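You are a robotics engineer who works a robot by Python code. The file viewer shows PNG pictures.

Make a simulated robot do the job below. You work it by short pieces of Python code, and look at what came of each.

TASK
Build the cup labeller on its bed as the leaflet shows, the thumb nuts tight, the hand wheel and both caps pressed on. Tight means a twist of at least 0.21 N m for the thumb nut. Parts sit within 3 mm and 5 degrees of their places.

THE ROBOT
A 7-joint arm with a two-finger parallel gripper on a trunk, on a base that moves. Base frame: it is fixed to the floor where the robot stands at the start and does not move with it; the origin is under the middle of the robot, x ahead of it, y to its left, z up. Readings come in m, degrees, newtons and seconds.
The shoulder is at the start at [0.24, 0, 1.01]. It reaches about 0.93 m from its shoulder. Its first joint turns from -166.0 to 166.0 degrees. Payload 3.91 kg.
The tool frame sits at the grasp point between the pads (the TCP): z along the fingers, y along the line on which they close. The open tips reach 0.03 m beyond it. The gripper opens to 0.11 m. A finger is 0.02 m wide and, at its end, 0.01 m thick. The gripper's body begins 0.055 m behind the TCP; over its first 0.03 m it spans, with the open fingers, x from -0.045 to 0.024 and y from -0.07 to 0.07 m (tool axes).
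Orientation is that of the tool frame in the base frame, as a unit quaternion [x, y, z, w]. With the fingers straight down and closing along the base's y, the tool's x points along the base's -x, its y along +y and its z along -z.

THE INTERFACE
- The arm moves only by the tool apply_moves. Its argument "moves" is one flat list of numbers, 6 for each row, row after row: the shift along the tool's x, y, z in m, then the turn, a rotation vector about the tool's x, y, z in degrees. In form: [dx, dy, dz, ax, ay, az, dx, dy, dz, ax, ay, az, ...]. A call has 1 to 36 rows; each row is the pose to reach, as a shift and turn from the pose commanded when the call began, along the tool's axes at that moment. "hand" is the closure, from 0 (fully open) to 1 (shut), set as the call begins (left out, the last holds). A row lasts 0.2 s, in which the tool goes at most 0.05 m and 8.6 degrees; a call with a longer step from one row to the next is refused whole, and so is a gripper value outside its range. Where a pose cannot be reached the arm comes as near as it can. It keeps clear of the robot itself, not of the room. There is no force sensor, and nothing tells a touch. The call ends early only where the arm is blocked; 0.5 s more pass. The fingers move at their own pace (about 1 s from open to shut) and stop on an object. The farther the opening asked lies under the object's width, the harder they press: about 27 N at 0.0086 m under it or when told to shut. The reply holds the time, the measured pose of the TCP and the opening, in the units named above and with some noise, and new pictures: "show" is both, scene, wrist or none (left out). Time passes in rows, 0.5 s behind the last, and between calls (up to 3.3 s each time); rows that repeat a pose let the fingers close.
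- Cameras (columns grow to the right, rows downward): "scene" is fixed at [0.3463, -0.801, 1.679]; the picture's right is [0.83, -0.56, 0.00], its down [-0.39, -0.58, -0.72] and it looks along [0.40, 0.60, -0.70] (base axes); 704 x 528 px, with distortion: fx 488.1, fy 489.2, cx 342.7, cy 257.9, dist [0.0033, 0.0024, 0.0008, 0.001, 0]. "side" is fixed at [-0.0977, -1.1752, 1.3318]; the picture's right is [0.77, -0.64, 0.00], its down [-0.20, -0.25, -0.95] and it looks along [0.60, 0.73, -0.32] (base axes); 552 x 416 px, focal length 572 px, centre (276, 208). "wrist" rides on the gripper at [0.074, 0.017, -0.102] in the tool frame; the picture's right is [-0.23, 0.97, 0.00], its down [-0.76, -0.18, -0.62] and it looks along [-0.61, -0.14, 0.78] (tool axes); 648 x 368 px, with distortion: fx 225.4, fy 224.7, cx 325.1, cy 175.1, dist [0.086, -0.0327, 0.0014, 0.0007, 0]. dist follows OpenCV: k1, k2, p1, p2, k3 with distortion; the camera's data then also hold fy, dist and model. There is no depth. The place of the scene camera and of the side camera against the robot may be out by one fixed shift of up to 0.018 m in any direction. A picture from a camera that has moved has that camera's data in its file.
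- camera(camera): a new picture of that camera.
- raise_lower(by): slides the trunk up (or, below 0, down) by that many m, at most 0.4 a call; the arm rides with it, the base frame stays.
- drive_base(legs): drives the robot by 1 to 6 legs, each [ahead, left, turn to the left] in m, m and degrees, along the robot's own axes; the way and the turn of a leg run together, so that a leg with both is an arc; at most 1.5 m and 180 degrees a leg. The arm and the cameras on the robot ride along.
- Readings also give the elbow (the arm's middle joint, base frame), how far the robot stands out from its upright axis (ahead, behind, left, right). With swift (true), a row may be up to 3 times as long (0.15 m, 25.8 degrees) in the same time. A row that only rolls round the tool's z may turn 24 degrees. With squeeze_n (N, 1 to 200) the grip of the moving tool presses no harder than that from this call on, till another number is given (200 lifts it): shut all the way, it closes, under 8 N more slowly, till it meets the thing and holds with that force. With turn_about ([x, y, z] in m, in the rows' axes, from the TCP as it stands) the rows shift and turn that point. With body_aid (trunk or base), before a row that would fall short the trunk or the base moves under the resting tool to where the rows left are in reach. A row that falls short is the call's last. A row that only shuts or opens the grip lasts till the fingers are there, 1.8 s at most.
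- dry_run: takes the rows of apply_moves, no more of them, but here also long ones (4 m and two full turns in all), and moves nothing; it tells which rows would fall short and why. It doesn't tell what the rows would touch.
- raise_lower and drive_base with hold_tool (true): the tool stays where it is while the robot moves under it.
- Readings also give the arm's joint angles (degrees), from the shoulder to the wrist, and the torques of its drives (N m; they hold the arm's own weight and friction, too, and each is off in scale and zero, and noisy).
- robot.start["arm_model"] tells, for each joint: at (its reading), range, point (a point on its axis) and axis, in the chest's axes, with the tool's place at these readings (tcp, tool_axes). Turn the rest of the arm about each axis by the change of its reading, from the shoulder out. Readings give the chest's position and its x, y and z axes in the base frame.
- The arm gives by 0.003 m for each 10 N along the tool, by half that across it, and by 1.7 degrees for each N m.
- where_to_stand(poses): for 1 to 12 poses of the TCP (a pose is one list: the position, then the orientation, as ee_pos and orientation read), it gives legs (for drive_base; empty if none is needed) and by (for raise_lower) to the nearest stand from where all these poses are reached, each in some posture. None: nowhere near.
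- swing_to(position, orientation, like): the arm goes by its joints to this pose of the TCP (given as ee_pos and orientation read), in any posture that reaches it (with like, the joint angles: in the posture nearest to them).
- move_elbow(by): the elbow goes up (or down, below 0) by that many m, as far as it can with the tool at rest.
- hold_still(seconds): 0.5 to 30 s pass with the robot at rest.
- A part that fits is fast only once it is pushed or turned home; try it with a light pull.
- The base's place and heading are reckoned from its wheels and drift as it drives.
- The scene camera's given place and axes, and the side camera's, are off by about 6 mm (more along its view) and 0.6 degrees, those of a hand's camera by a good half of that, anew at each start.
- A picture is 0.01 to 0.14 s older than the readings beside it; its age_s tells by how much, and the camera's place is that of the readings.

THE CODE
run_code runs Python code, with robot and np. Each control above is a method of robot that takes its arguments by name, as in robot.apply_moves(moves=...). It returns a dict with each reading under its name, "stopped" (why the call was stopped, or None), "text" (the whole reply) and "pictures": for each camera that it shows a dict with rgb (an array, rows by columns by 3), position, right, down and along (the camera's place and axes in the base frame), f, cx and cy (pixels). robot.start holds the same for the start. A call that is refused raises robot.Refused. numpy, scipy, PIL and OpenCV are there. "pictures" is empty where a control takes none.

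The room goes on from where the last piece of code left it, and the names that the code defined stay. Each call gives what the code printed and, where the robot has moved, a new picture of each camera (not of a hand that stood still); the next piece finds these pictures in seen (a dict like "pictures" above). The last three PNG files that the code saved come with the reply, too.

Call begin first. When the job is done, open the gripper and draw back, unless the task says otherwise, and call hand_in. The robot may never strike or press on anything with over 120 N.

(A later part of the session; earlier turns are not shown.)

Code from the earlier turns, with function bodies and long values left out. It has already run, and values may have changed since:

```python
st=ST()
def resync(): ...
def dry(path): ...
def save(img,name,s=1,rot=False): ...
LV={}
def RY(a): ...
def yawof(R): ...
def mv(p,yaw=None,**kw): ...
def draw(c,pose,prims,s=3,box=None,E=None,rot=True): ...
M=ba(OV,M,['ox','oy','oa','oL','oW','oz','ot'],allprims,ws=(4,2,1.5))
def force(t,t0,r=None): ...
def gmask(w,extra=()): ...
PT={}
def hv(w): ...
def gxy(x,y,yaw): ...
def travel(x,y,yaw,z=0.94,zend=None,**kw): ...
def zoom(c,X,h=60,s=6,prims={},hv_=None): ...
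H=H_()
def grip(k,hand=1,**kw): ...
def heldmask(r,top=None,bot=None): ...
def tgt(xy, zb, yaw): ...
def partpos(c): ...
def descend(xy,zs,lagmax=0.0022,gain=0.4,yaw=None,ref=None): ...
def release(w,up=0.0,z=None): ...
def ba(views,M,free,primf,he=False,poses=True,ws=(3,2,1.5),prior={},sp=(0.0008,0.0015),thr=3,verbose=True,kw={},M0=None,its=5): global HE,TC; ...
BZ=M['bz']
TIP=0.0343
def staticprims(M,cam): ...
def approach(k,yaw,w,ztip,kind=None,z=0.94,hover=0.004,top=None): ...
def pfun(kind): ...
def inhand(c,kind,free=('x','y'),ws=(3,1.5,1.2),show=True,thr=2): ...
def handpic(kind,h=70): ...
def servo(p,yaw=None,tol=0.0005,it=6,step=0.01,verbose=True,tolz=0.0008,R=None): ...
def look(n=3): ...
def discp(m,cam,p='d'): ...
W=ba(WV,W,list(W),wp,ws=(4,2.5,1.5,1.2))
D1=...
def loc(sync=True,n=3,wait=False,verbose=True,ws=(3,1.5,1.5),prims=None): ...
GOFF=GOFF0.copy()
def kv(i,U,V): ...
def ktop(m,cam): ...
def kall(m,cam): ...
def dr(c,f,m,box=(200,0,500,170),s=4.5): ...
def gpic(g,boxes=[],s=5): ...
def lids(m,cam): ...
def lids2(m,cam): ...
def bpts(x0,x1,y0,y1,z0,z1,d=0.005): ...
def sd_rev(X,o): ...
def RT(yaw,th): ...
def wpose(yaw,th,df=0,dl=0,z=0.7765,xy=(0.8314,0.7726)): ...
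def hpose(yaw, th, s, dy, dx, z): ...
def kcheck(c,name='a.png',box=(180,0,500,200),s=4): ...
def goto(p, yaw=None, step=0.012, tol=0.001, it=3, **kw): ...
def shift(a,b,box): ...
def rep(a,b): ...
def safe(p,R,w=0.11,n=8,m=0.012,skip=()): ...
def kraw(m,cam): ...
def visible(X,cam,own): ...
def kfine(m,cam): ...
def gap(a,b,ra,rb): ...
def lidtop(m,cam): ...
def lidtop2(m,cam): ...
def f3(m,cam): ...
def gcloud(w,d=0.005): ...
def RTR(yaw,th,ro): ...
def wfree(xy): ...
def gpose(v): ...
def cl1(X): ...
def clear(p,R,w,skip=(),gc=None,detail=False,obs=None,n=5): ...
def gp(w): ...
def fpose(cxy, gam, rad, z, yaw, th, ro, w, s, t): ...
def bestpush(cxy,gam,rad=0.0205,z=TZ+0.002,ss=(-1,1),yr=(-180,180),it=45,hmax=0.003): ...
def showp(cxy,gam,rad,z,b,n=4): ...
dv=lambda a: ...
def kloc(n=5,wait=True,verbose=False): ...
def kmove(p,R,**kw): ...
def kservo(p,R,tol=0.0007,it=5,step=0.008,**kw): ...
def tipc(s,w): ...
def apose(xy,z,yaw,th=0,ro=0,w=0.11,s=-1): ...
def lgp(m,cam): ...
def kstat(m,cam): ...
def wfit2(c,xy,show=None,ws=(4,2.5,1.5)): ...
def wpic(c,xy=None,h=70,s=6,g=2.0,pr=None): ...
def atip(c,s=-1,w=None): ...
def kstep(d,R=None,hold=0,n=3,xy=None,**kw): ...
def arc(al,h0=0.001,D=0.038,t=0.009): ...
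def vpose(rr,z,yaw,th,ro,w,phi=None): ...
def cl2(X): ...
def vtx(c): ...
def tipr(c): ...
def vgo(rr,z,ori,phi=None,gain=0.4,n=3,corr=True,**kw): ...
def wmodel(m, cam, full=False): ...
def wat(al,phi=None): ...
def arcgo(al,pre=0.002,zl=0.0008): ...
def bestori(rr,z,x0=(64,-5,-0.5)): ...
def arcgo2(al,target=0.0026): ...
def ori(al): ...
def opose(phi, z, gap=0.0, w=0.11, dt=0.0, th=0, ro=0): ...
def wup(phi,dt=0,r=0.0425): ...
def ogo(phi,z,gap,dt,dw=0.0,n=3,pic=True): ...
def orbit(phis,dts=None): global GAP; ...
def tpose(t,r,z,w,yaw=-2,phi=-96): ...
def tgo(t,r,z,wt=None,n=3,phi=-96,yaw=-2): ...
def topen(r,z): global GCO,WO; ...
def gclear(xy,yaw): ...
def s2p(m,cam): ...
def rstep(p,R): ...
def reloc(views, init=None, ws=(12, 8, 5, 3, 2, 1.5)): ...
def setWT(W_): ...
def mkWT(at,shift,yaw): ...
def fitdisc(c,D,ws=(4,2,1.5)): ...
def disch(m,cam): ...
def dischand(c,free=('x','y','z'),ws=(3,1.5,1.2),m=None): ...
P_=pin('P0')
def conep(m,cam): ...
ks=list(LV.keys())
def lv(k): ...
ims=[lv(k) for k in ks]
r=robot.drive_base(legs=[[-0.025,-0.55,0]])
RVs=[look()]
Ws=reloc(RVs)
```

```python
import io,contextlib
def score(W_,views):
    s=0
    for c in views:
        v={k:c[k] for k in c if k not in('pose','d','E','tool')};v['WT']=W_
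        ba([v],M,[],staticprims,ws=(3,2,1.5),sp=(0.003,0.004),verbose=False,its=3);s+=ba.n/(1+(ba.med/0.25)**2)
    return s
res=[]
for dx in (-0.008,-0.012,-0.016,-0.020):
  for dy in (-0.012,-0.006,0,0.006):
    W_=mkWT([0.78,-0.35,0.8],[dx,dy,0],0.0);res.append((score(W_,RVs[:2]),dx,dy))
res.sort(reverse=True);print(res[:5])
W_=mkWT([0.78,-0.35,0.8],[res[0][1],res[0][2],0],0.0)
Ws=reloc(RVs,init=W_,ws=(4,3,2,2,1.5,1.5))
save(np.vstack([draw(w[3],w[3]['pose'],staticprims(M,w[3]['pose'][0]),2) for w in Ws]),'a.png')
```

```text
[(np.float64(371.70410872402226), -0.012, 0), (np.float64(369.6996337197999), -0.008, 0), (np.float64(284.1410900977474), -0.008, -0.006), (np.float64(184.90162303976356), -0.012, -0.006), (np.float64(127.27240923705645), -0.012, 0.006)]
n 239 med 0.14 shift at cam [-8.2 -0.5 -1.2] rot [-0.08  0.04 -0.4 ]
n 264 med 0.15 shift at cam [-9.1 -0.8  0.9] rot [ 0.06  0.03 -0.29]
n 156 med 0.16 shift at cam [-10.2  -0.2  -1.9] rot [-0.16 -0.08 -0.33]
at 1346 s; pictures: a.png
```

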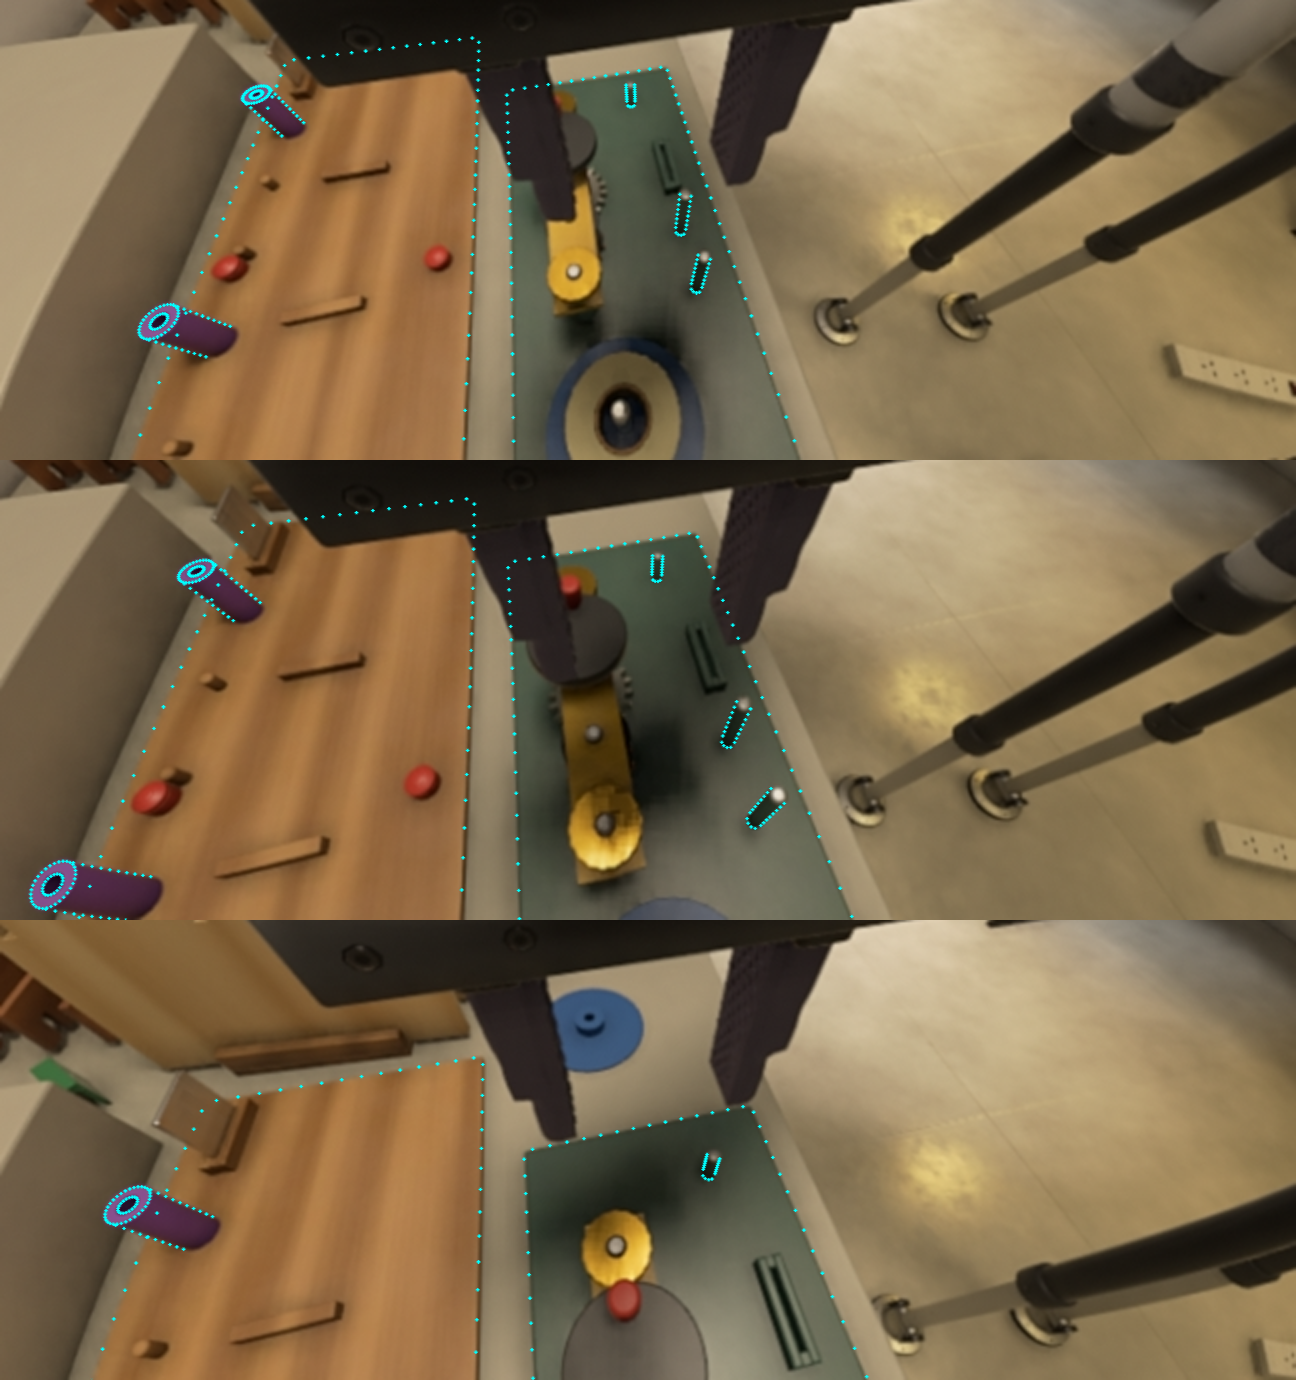

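```python
at=np.mean([w[0] for w in Ws],0);setWT(mkWT(at,np.mean([w[1]-w[0] for w in Ws],0),-0.34));c=loc(ws=(4,3,2,1.5));v_h=[w[3] for w in Ws]
dry([([0.79,-0.60,0.97],RY(-84)),([0.80,-0.608,0.815],RY(-84))])
mv([0.79,-0.56,0.99],-84);va=loc();mv([0.78,-0.62,0.99],-84);vb=look()
save(np.vstack([draw(v,v['pose'],discp(D1,v['pose'][0]),2) for v in (va,vb)]),'a.png');print(st.r['elbow'])
```

```text
loc [ 0.7726 -0.4457  0.9693] vs cmd mm [-0.12  0.06  0.57] deg [-0.2  -0.09  0.1 ] n 156 med 0.18 sd [0.28 0.29 0.18] d [-0.2 -0.1 -0.8]
every row is in reach
t 1346.8 p [ 0.7884 -0.5597  0.9856] err mm [-1.6  0.3 -4.4] deg [ 0.4  0.1 -0.2] w 0.0497 q [89.7, 97.3, -87.9, 104.7, -82.0, 90.1, -81.3] 
loc [ 0.7887 -0.5585  0.9853] vs cmd mm [-1.32  1.51 -4.75] deg [ 0.25  0.04 -0.28] n 38 med 0.16 sd [0.42 0.4  0.31] d [-0.2  0.1  0.7]
t 1347.6 p [ 0.7819 -0.6231  0.994 ] err mm [ 1.9 -3.1  4. ] deg [ 0.4  0.1 -0. ] w 0.0497 q [91.6, 97.5, -87.8, 96.7, -82.0, 91.3, -91.1] 
[0.4282, -0.6196, 1.1861]
at 1348 s; pictures: scene, wrist, side, a.png
```

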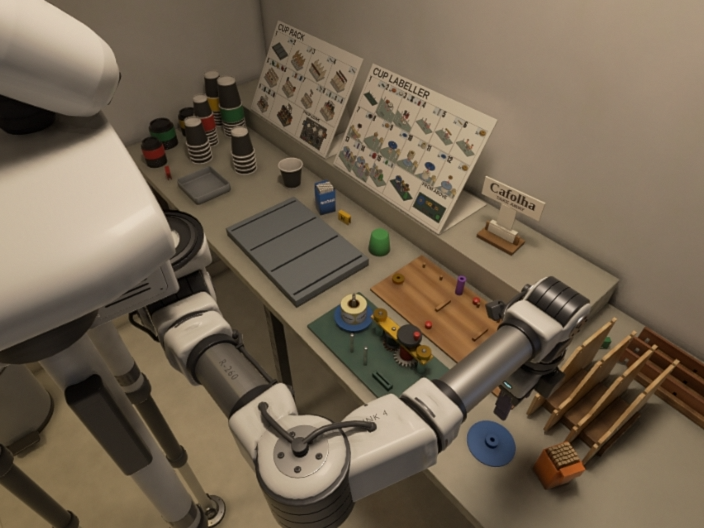

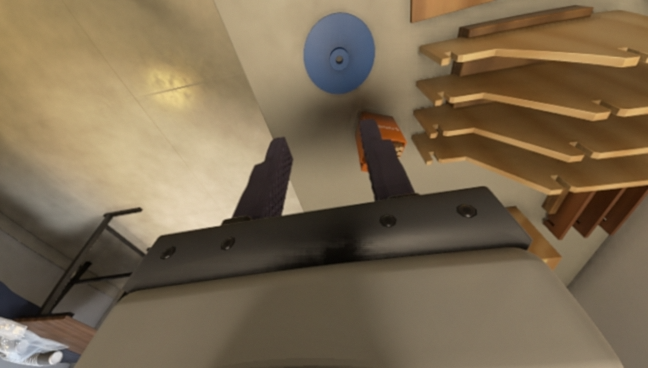

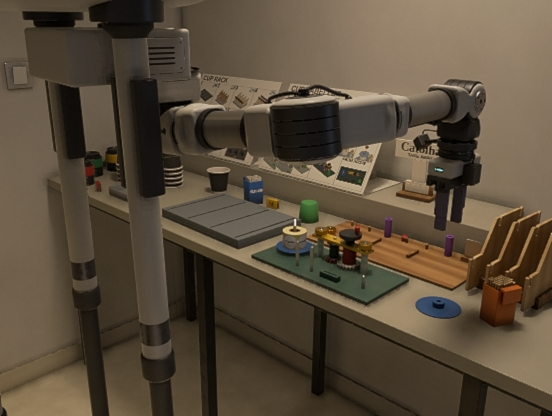

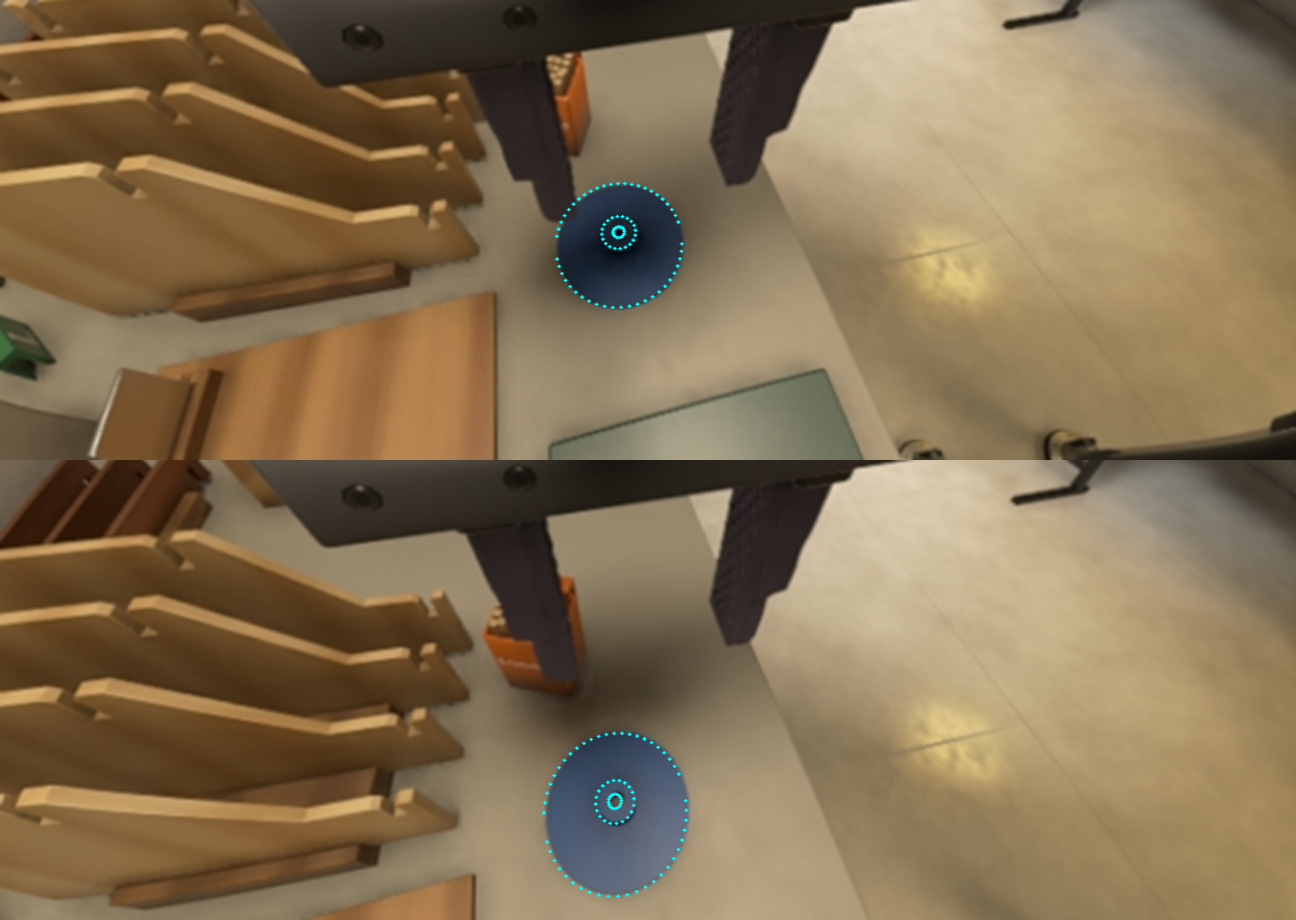

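```python
yaw=-84;GOFF[:]=[0.0016,0.0004,0]
D=fitdisc(vb,D1,ws=(5,3,1.5))
mv([*gxy(D['dx'],D['dy'],yaw),0.96],quiet=True)
c=goto([*gxy(D['dx'],D['dy'],yaw),0.86],step=0.02);D=fitdisc(c,D,ws=(5,3,1.5))
c=goto([*gxy(D['dx'],D['dy'],yaw),0.7905+TIP+0.006]);D=fitdisc(c,D);t0=np.array(st.r['joint torques'])
assert abs(D['dz']-0.7905)<0.003
c=goto([*gxy(D['dx'],D['dy'],yaw),D['dz']+TIP-0.009],step=0.006,tol=0.0007);D=fitdisc(c,D)
print(c['tool'][0]-[*gxy(D['dx'],D['dy'],yaw),D['dz']+TIP],force(st.r['joint torques'],t0)[:3])
mv(st.p,hand=1,hold=5,quiet=True);st.mask=gmask(st.r['width']);c=look();D=fitdisc(c,D);print('w',st.r['width'],c['tool'][0],D['dz'])
H.k='d1';H.dz=c['tool'][0][2]-D['dz'];H.h=0.015;print('top in tool',H.dz)
m=dischand(c)
mv(st.p+[0,0,0.04],step=0.008,quiet=True);c=look();m=dischand(c,m=m);off=H.off.copy();m2=dischand(c,('x','y','z','tx','ty'),m=m)
save(zoom(H.d,[m['x'],m['y'],m['z']-0.01],90,5,disch(m2,H.d['pose'][0]),75),'a.png');print(off,H.off)
```

```text
n 84 med px 0.17 dx=0.7987(0.07) dy=-0.6087(0.09) dz=0.7922(0.38)
goto [ 0.7983 -0.6109  0.8608] err [-0.2 -0.5  0.8]
n 77 med px 0.19 dx=0.8003(0.05) dy=-0.6080(0.07) dz=0.7906(0.18)
goto [ 0.801  -0.6105  0.8313] err [ 0.9 -0.8  0.5]
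n 71 med px 0.20 dx=0.8003(0.05) dy=-0.6084(0.07) dz=0.7893(0.15)
goto [ 0.7985 -0.6108  0.8153] err [-1.5 -0.8  0.7]
n 68 med px 0.19 dx=0.7993(0.05) dy=-0.6078(0.06) dz=0.7898(0.14)
[-0.0005 -0.0014 -0.0088] [ 0.5583 -0.7891 -0.4089]
n 52 med px 0.23 dx=0.7984(0.05) dy=-0.6079(0.06) dz=0.7896(0.16)
w 0.0223 [ 0.7986 -0.6108  0.8153] 0.789552458946613
top in tool 0.02575740796868453
n 52 med px 0.22 x=-0.0028(0.06) y=0.0002(0.05) z=-0.0257(0.16)
n 49 med px 0.25 x=-0.0028(0.07) y=0.0001(0.06) z=-0.0259(0.16)
n 48 med px 0.16 x=-0.0028(0.08) y=0.0001(0.08) z=-0.0261(0.16) tx=0.0001(0.05) ty=0.0000(0.06)
[0.0028 0.0001 0.0259] [0.0027 0.0001 0.0261]
at 1362 s; pictures: scene, wrist, side, a.png
```

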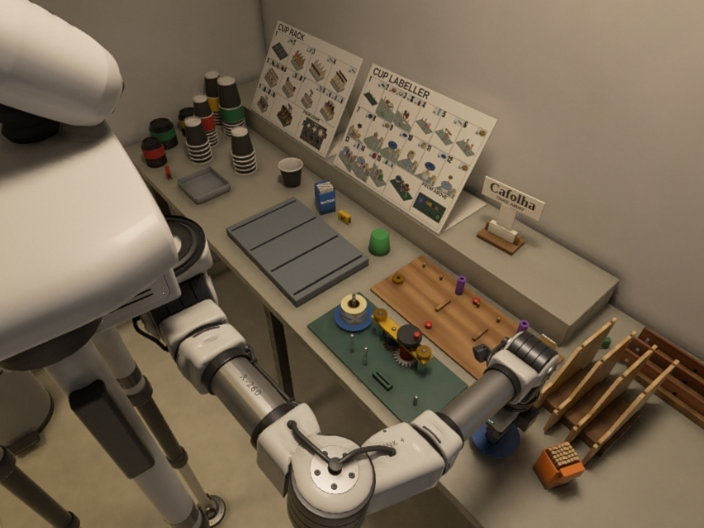

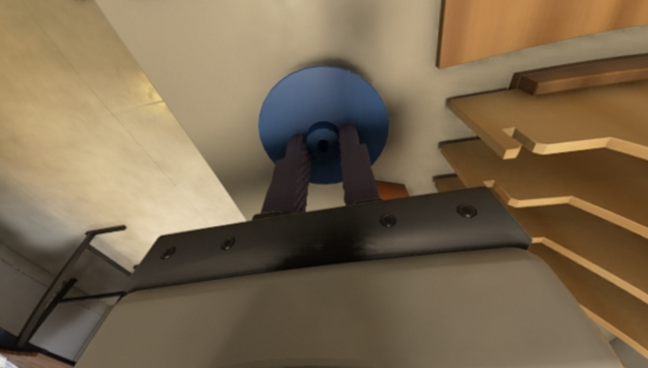

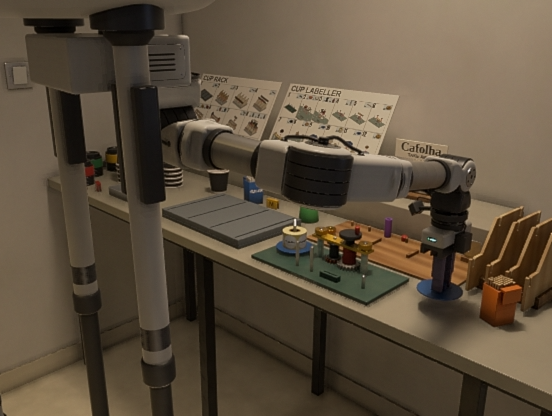

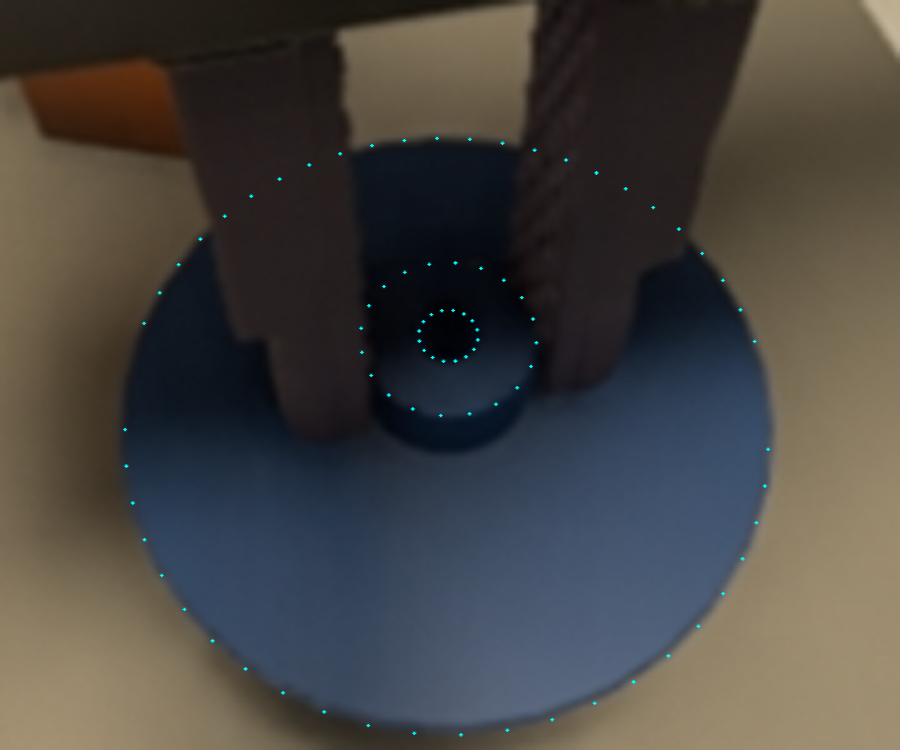

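```python
H.off=np.array([0.0030,0.0002,0.0253]);heldmask(0.0455,top=H.off[2]+0.009)
T=tgt(P_,P_[2]+0.025,-84)
mv([st.p[0],st.p[1],0.96],quiet=True,step=0.02)
travel(T[0],T[1],-84,z=0.96,zend=T[2],step=0.03);c=loc(ws=(5,3,1.5,1.5))
c=servo(tgt(P_,P_[2]+0.003,-84));print((partpos(c)-P_)*1e3)
ok=descend(P_,BZ+np.array([0.084,0.082,0.080,0.077,0.073,0.069]),lagmax=0.003)
if ok:
    c=servo(tgt(P_,BZ+0.068,-84),tol=0.0003);print((partpos(c)-[*P_[:2],BZ])*1e3)
    ok=descend(P_,BZ+np.array([0.066,0.0645,0.063,0.0615]),lagmax=0.0022,gain=0.5)
c=st.c;save(zoom(c,partpos(c)+[0,0,0.01],70,6,{},55),'a.png')
```

```text
t 1367.6 p [ 0.7542 -0.2283  0.9346] err mm [ 0.1 -1.2 -0.4] deg [ 0.2  0.1 -0.2] w 0.0223 q [60.0, 98.7, -92.5, 131.8, -85.0, 82.2, -25.2] 
loc [ 0.7556 -0.2289  0.9355] vs cmd mm [ 1.48 -1.73  0.51] deg [ 0.25 -0.02 -0.1 ] n 197 med 0.17 sd [0.19 0.22 0.14] d [ 0.6 -0.9  2.3]
servo 5 err [-0.   -0.27 -0.32] [-0.13  0.21 -0.1 ] n 227 med 0.17 d [-0.6 -0.7 -0. ]
[-0.15   -0.3588  2.6692]
cmd 84.0 is 83.8 lag -0.2 xy [-1.04  0.02] F [ 0.3 -0.7  0.1] n 233
cmd 82.0 is 81.6 lag -0.4 xy [0.39 0.51] F [ 1.2 -0.4 -0. ] n 227
cmd 80.0 is 80.0 lag -0.0 xy [0.34 0.46] F [ 0.3 -0.6  1.2] n 229
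cmd 77.0 is 76.7 lag -0.3 xy [ 0.18 -0.05] F [ 1.6  0.9 -0.2] n 232
cmd 73.0 is 72.8 lag -0.2 xy [-0.03 -0.23] F [ 0.1 -0.9  1.2] n 229
cmd 69.0 is 69.2 lag 0.2 xy [ 0.47 -0.12] F [-0.6  0.8  0.4] n 226
servo 5 err [-0.46  0.31 -0.79] [-0.19 -0.05  0.28] n 227 med 0.18 d [ 0.7 -1.8  0.5]
[-0.4346  0.1706 67.1978]
cmd 66.0 is 66.6 lag 0.6 xy [-0.45  0.09] F [1.9 2.5 0.3] n 224
cmd 64.5 is 65.7 lag 1.2 xy [-0.36  0.06] F [-1.   0.7  4.5] n 224
cmd 63.0 is 65.7 lag 2.7 xy [-0.36  0.03] F [-1.5 -0.7  6.1] n 224
BLOCKED
at 1379 s; pictures: scene, wrist, side, a.png
```

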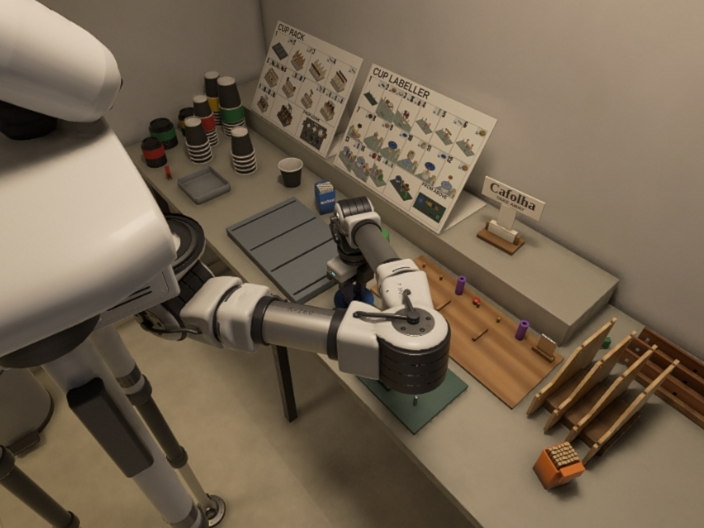

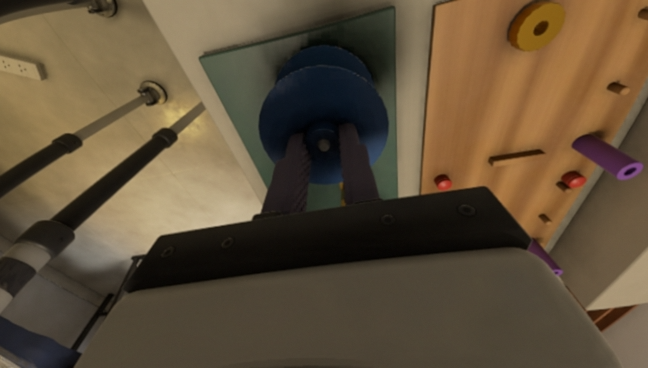

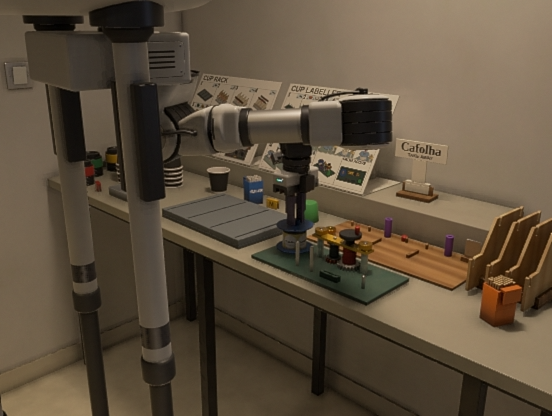

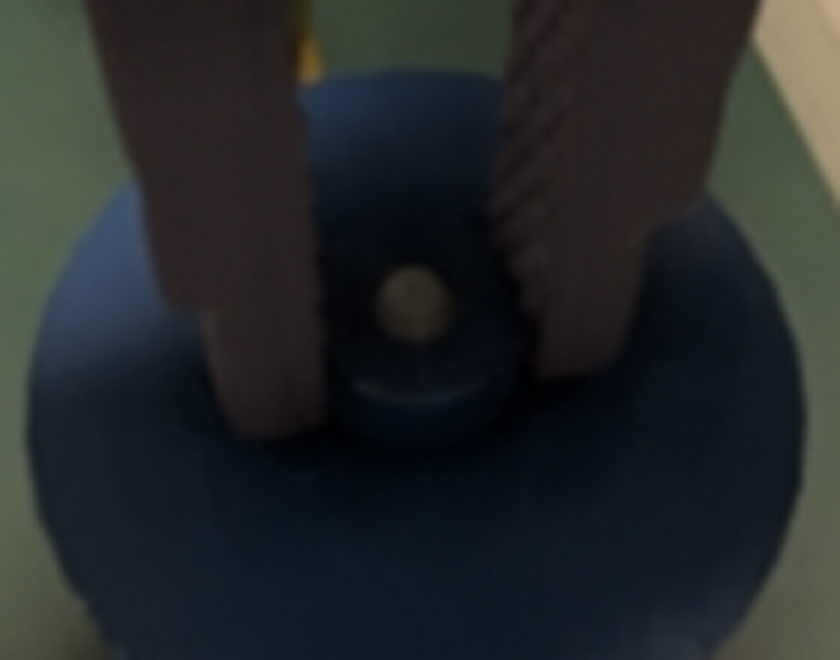

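```python
t0=np.array(st.r['joint torques'])
mv(st.p+[0,0,0.0012],quiet=True)
for i in range(6):
    mv(st.p+[0.0005,0,0],quiet=True);c=loc(sync=False,verbose=False);st.c=c;q=partpos(c)
    print(((q-[*P_[:2],BZ])*1e3).round(2),force(st.r['joint torques'],t0)[:3].round(1))
    if q[2]-BZ<0.065: break
```

```text
[-0.36  0.05 65.67] [ 1.1  1.1 -1.9]
[-0.36  0.05 65.69] [ 0.8  1.2 -1.8]
[ 0.71  0.35 63.91] [-2.8  1.8 -6.2]
at 1380 s; pictures: scene, wrist, side
```

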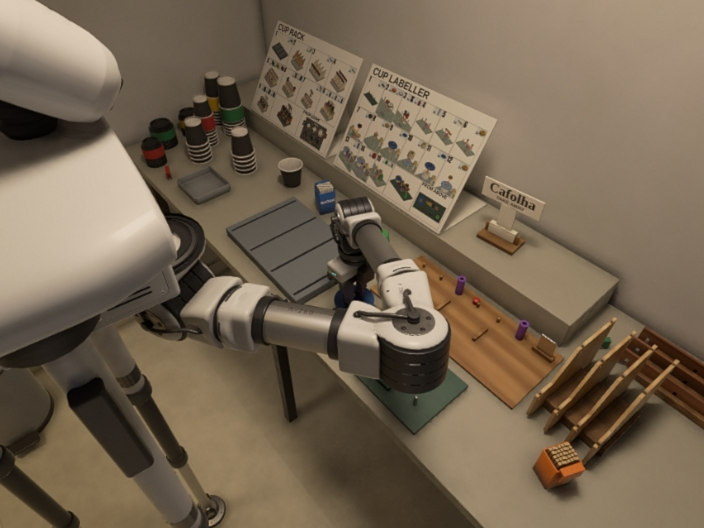

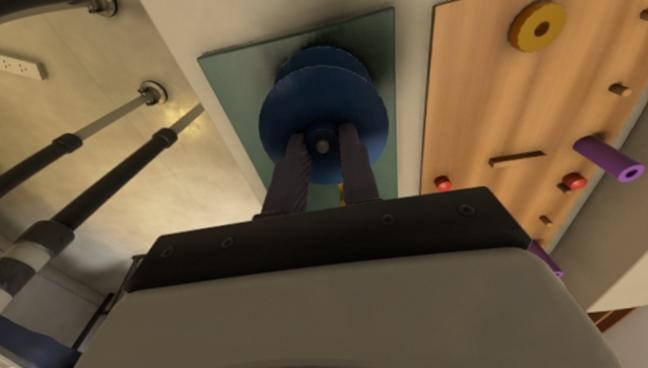

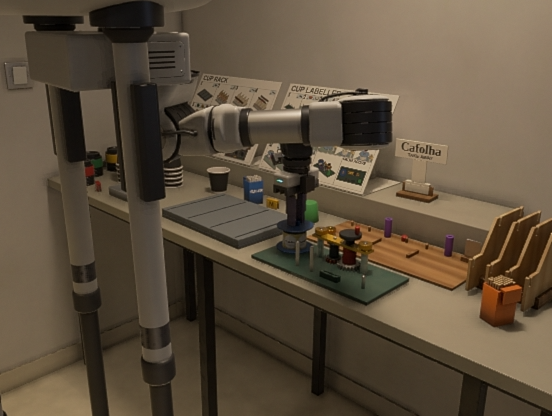

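```python
Pc=P_+[0.0003,0.0001,0]
ok=descend(Pc,BZ+np.array([0.061,0.058,0.055,0.053,0.0515,0.050,0.049,0.048,0.047]),lagmax=0.0026,gain=0.4)
```

```text
cmd 61.0 is 61.2 lag 0.2 xy [0.34 0.21] F [ 2.7 -0.8  0.2] n 215
cmd 58.0 is 58.1 lag 0.1 xy [0.21 0.09] F [ 3.4 -0.8 -0.8] n 206
cmd 55.0 is 56.2 lag 1.2 xy [0.34 0.18] F [1.5 0.7 0.9] n 202
cmd 53.0 is 54.1 lag 1.1 xy [0.27 0.14] F [ 2.5 -0.2 -0.1] n 197
cmd 51.5 is 52.8 lag 1.3 xy [0.3  0.19] F [3.4 0.5 1.1] n 193
cmd 50.0 is 52.7 lag 2.7 xy [0.14 0.1 ] F [ 4.  -0.2  5.7] n 195
BLOCKED
at 1383 s; pictures: scene, wrist, side
```

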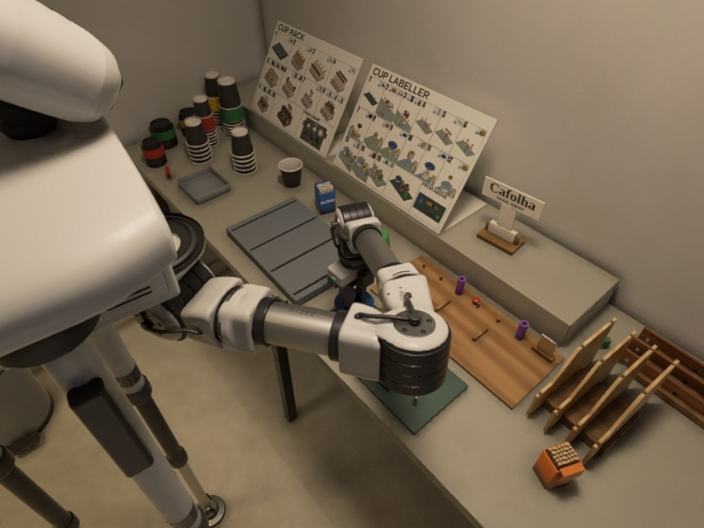

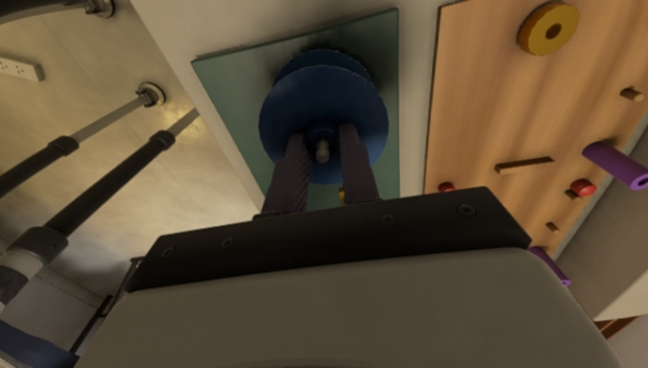

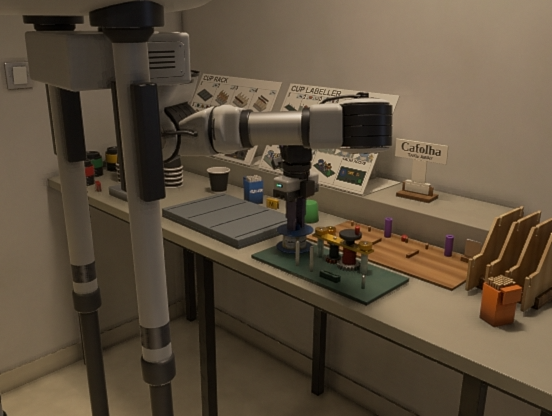

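```python
mv(st.p+[0,0,0.002],quiet=True);release(0.045,z=0.95)
c=loc();Db=dict(W,dx=P_[0],dy=P_[1],dz=BZ+0.0675);Db=ba([c],Db,['dx','dy','dz'],discp,poses=False,ws=(3,2,1.5));print((Db['dz']-BZ)*1e3,(Db['dx']-P_[0])*1e3,(Db['dy']-P_[1])*1e3)
save(zoom(c,[*P_[:2],BZ+0.06],80,5,discp(Db,c['pose'][0]),65),'a.png')
dry([([0.913,-0.189,0.95],RY(-10)),([0.913,-0.189,0.82],RY(-10))]);print(st.r['joint angles'],PT['nA'])
```

```text
t 1386.4 p [ 0.7525 -0.2255  0.9492] err mm [-1.9  1.5 -0.8] deg [-0.3 -0.3  0.3] w 0.0452 q [60.0, 100.4, -90.7, 132.3, -83.1, 82.6, -25.1] 
loc [ 0.7534 -0.2268  0.9493] vs cmd mm [-0.98  0.21 -0.67] deg [-0.19 -0.38  0.35] n 194 med 0.16 sd [0.19 0.25 0.15] d [-0.1 -0.4  1.1]
n 73 med px 0.19 dx=0.7539(0.06) dy=-0.2240(0.09) dz=0.8548(0.23)
68.0078504621835 -0.07834892349145584 0.0914480569656484
every row is in reach
[60.0, 100.4, -90.7, 132.3, -83.1, 82.6, -25.1] {'x': np.float64(0.9132742894879454), 'y': np.float64(-0.1887162534085632), 'z': np.float64(0.7967421609740506), 'rh': np.float64(0.004308713891189756), 'r': np.float64(0.014760986500418271), 'H': np.float64(0.013742160974050566)}
at 1386 s; pictures: scene, wrist, side, a.png
```

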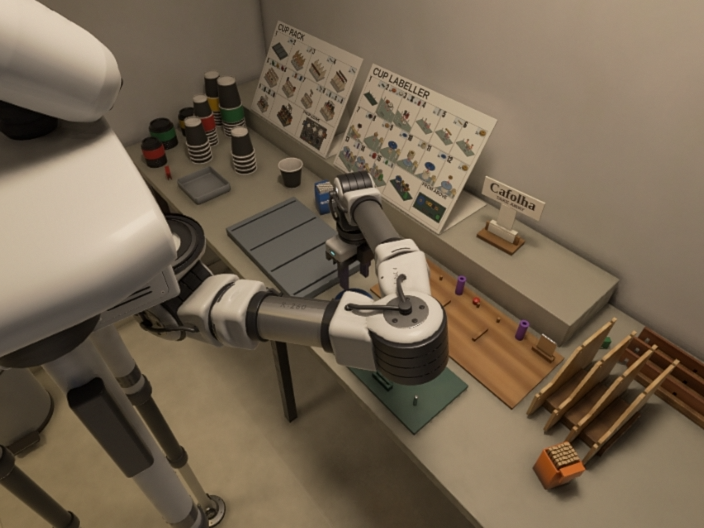

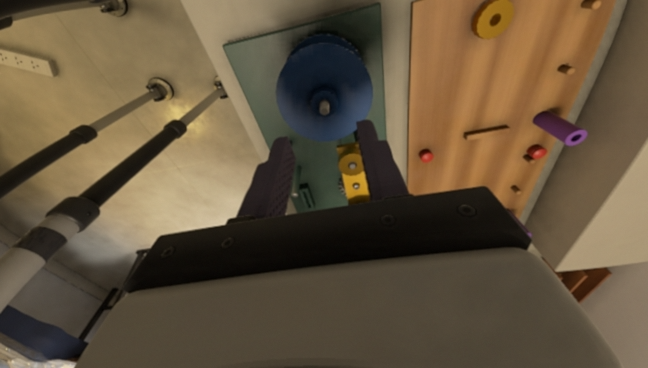

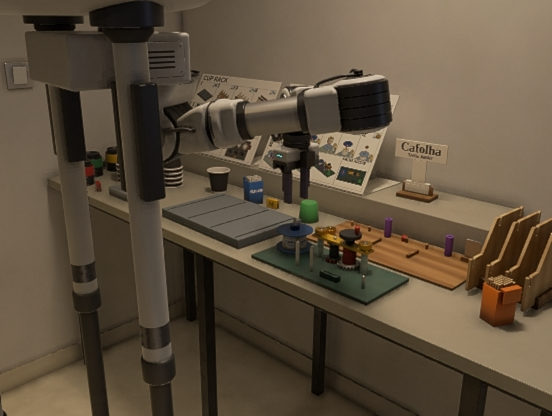

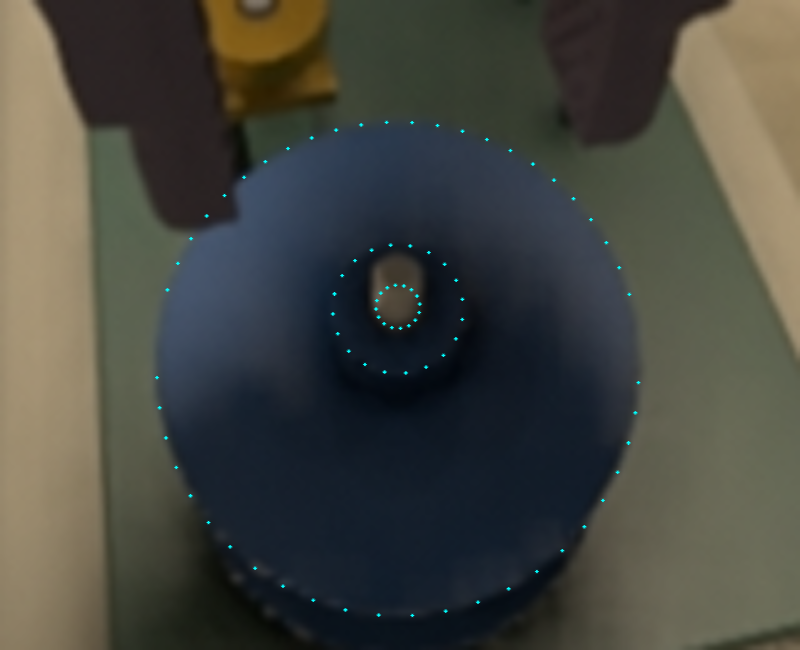

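```python
GOFF[:]=[0,0.0003,0]
c=approach('nA',-84,0.046,0.7867,kind='hob');c=grip('nA');H.h=0.0137;H.m=None;inhand(c,'hob',('x','y'))
mv(st.p+[0,0,0.04],step=0.01,quiet=True);c=loc();m=inhand(c,'ho',('x','y'));save(handpic('hob',55),'b.png');print(H.off)
```

```text
t 1389.2 p [ 0.9105 -0.1913  0.8541] err mm [-2.5 -2.5 -2. ] deg [-0.1  0.2 -0.2] w 0.0452 q [40.1, 91.0, -101.6, 98.5, -90.6, 78.7, -38.1] 
loc [ 0.9111 -0.1921  0.8551] vs cmd mm [-1.87 -3.31 -0.96] deg [-0.16  0.37 -0.29] n 46 med 0.24 sd [0.25 0.21 0.18] d [-0.3 -1.  -0.6]
nA n 48 med px 0.32 x=0.9133(0.07) y=-0.1891(0.07)
servo 3 err [-0.1  -0.48  0.14] [ 0.16 -0.11  0.19] n 49 med 0.22 d [-0.  -1.3 -0.8]
nA n 40 med px 0.35 x=0.9130(0.08) y=-0.1889(0.07)
SERVO GUARD 5 [-1.0257  3.7806  0.3493] [ 0.1874 -0.2039  0.079 ] [-0.34, 16.06, 7.8, 0.31, -0.15, -0.05, -0.13]
Traceback (most recent call last):
  File "code194", line 2, in <module>
    c=approach('nA',-84,0.046,0.7867,kind='hob');c=grip('nA');H.h=0.0137;H.m=None;inhand(c,'hob',('x','y'))
  File "code38", line 30, in approach
    c=servo([*gxy(m['x'],m['y'],yaw),ztip+TIP],tol=0.0007,step=0.006);return c
  File "code69", line 10, in servo
    st.c=c;st.p=p-acc;print('SERVO GUARD',i,e*1e3,acc*1e3,st.r['joint torques']);raise RuntimeError('servo guard')
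                                                                                 ^^^^^^^^^^^^^^^^^^^^^^^^^^^^^^^^^
RuntimeError: servo guard
at 1396 s; pictures: scene, wrist, side, a.png
```

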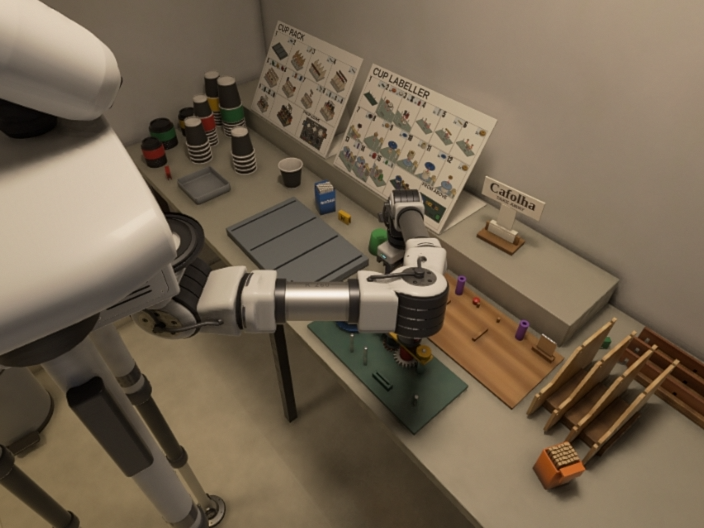

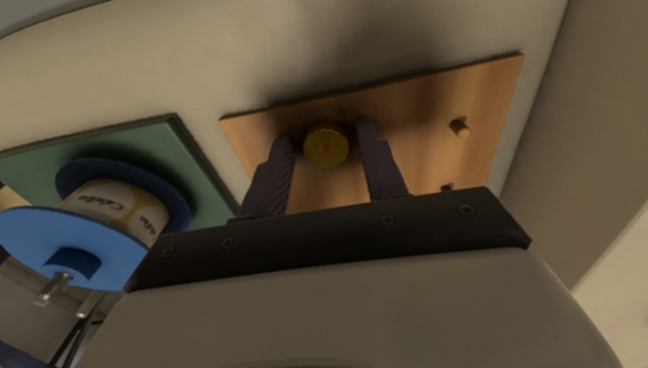

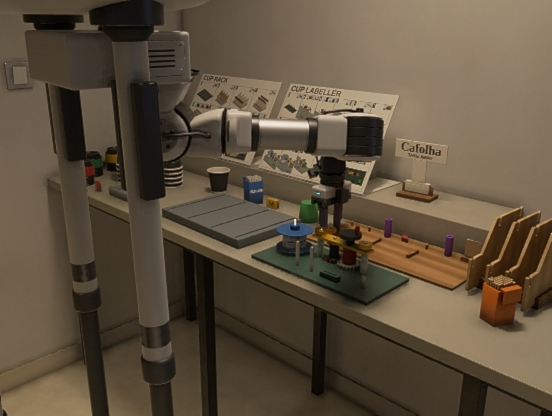

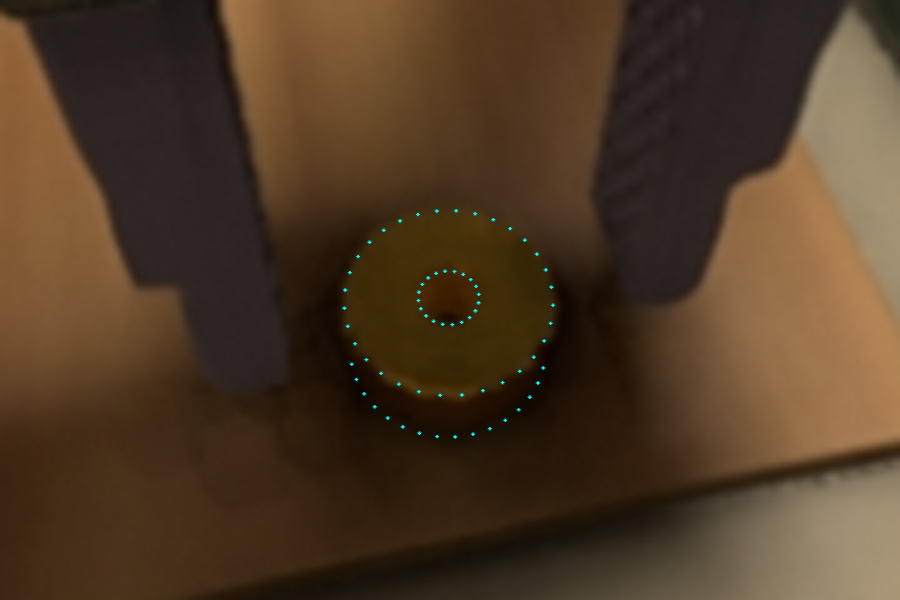

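```python
c=look();print(c['tool'][0],st.p);m=dict(PT['nA']);m=ba([c],m,['x','y'],pfun('hob'),poses=False,ws=(4,2,1.5),thr=2)
print((c['tool'][0]-[*gxy(m['x'],m['y'],-84),0.7867+TIP])*1e3);save(zoom(c,[m['x'],m['y'],m['z']],90,5,pfun('hob')(m,c['pose'][0]),60),'a.png')
c2=loc(sync=False);save(draw(c2,c2['pose'],staticprims(M,c2['pose'][0]),2,E=c2['E']),'b.png')
```

```text
[ 0.9113 -0.1866  0.8205] [ 0.9125 -0.1887  0.8209]
n 42 med px 0.53 x=0.9118(0.08) y=-0.1882(0.08)
[-0.1984  1.6337 -0.5185]
loc [ 0.912  -0.1854  0.8213] vs cmd mm [-0.49  3.34  0.4 ] deg [-0.12  0.27  0.24] n 26 med 0.12 sd [0.26 0.26 0.16] d [0.8 1.2 0.9]
at 1396 s; pictures: scene, wrist, side, a.png, b.png
```

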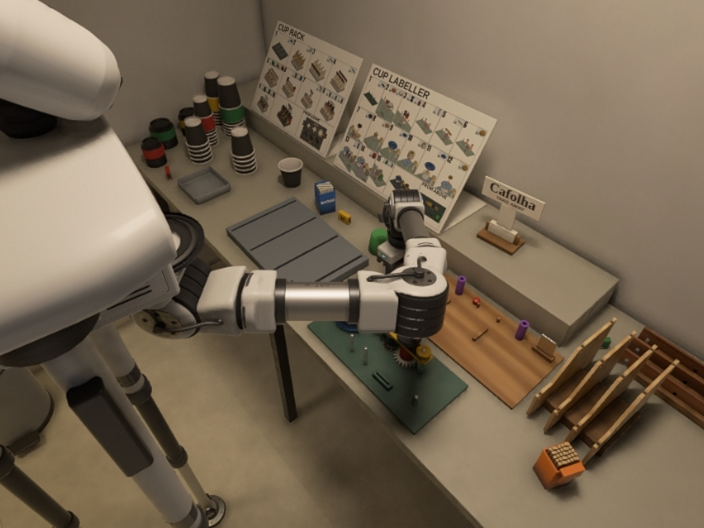

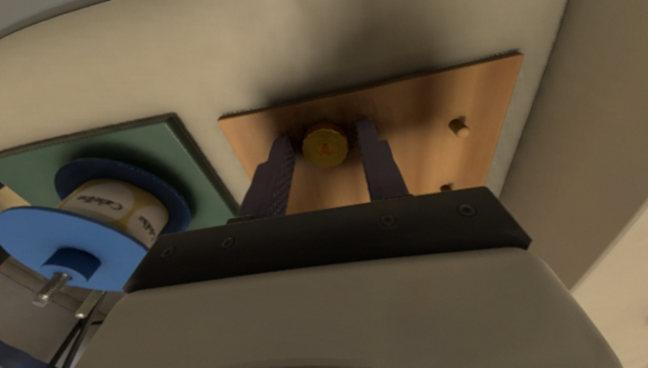

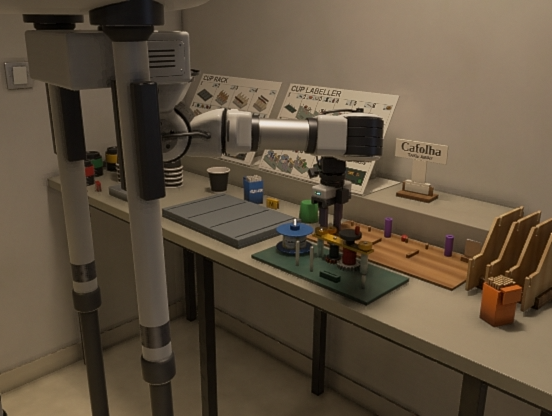

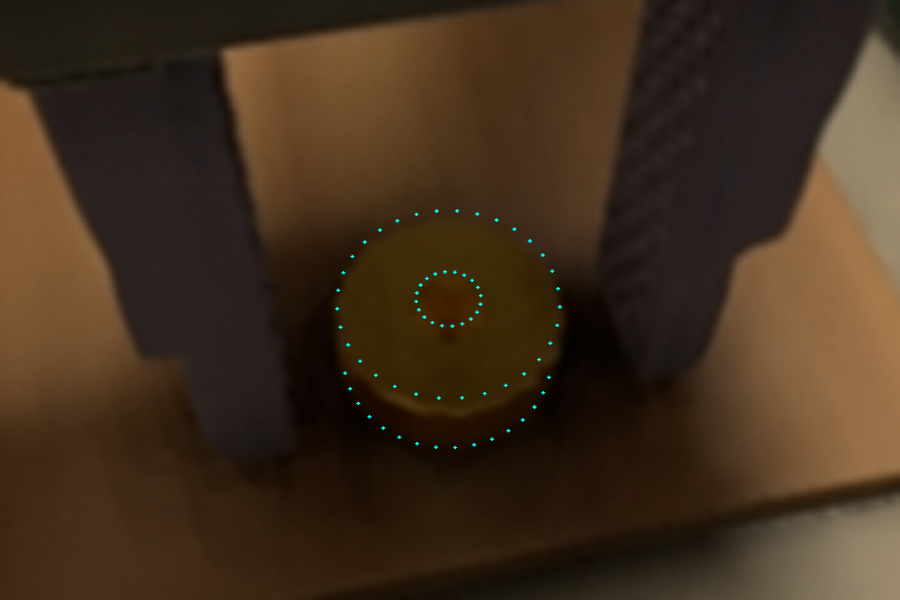

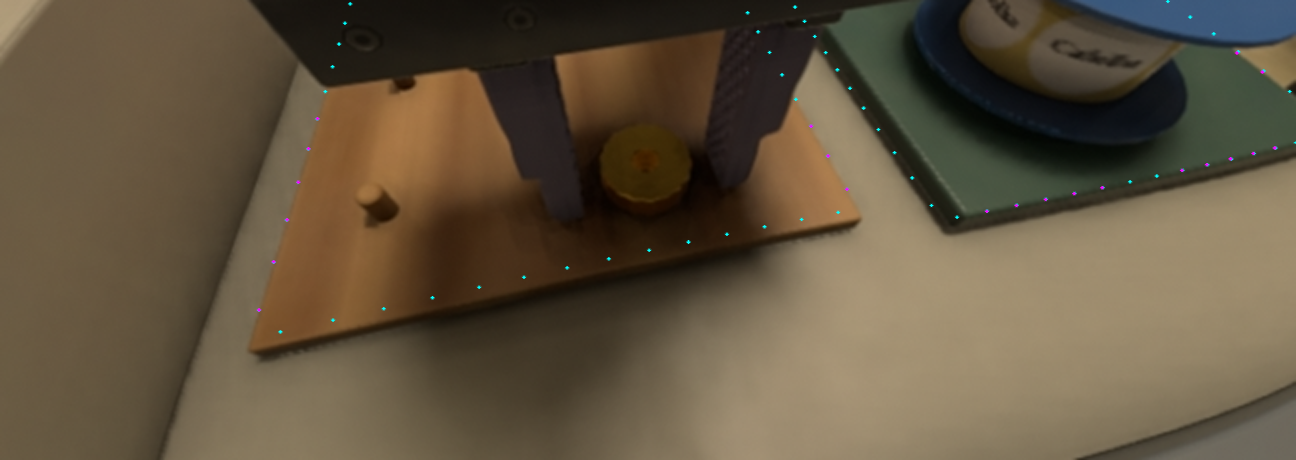

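```python
resync();st.R=RY(-84);st.p=np.array([0.9115,-0.1868,0.8207])
mv(st.p,hand=1,hold=5,quiet=True);st.mask=gmask(st.r['width']);c=look();print(c['tool'][0],st.r['width'])
H.k='nA';H.dz=0.0244;H.h=0.0137;H.m=None
mv(st.p+[0,0,0.04],step=0.01,quiet=True);mv([0.86,-0.21,0.94],step=0.02,quiet=True);c=loc(n=5);m=inhand(c,'ho',('x','y'),ws=(4,2.5,1.5,1.2));save(handpic('hob',55),'b.png');print(H.off)
m=inhand(c,'hob',('x','y','z'));print(H.off)
```

```text
[ 0.9113 -0.1866  0.8205] 0.0291
loc [ 0.8619 -0.2083  0.9427] vs cmd mm [1.89 1.75 2.67] deg [-0.23  0.45  0.4 ] n 192 med 0.21 sd [0.26 0.24 0.17] d [ 1.  -0.6  0.4]
n 36 med px 0.42 x=0.0003(0.07) y=-0.0000(0.11)
[-0.0003 -0.      0.0244]
n 49 med px 0.37 x=0.0046(0.28) y=-0.0011(0.11) z=-0.0307(0.46)
[-0.0046 -0.0011  0.0307]
at 1401 s; pictures: scene, wrist, side, b.png
```

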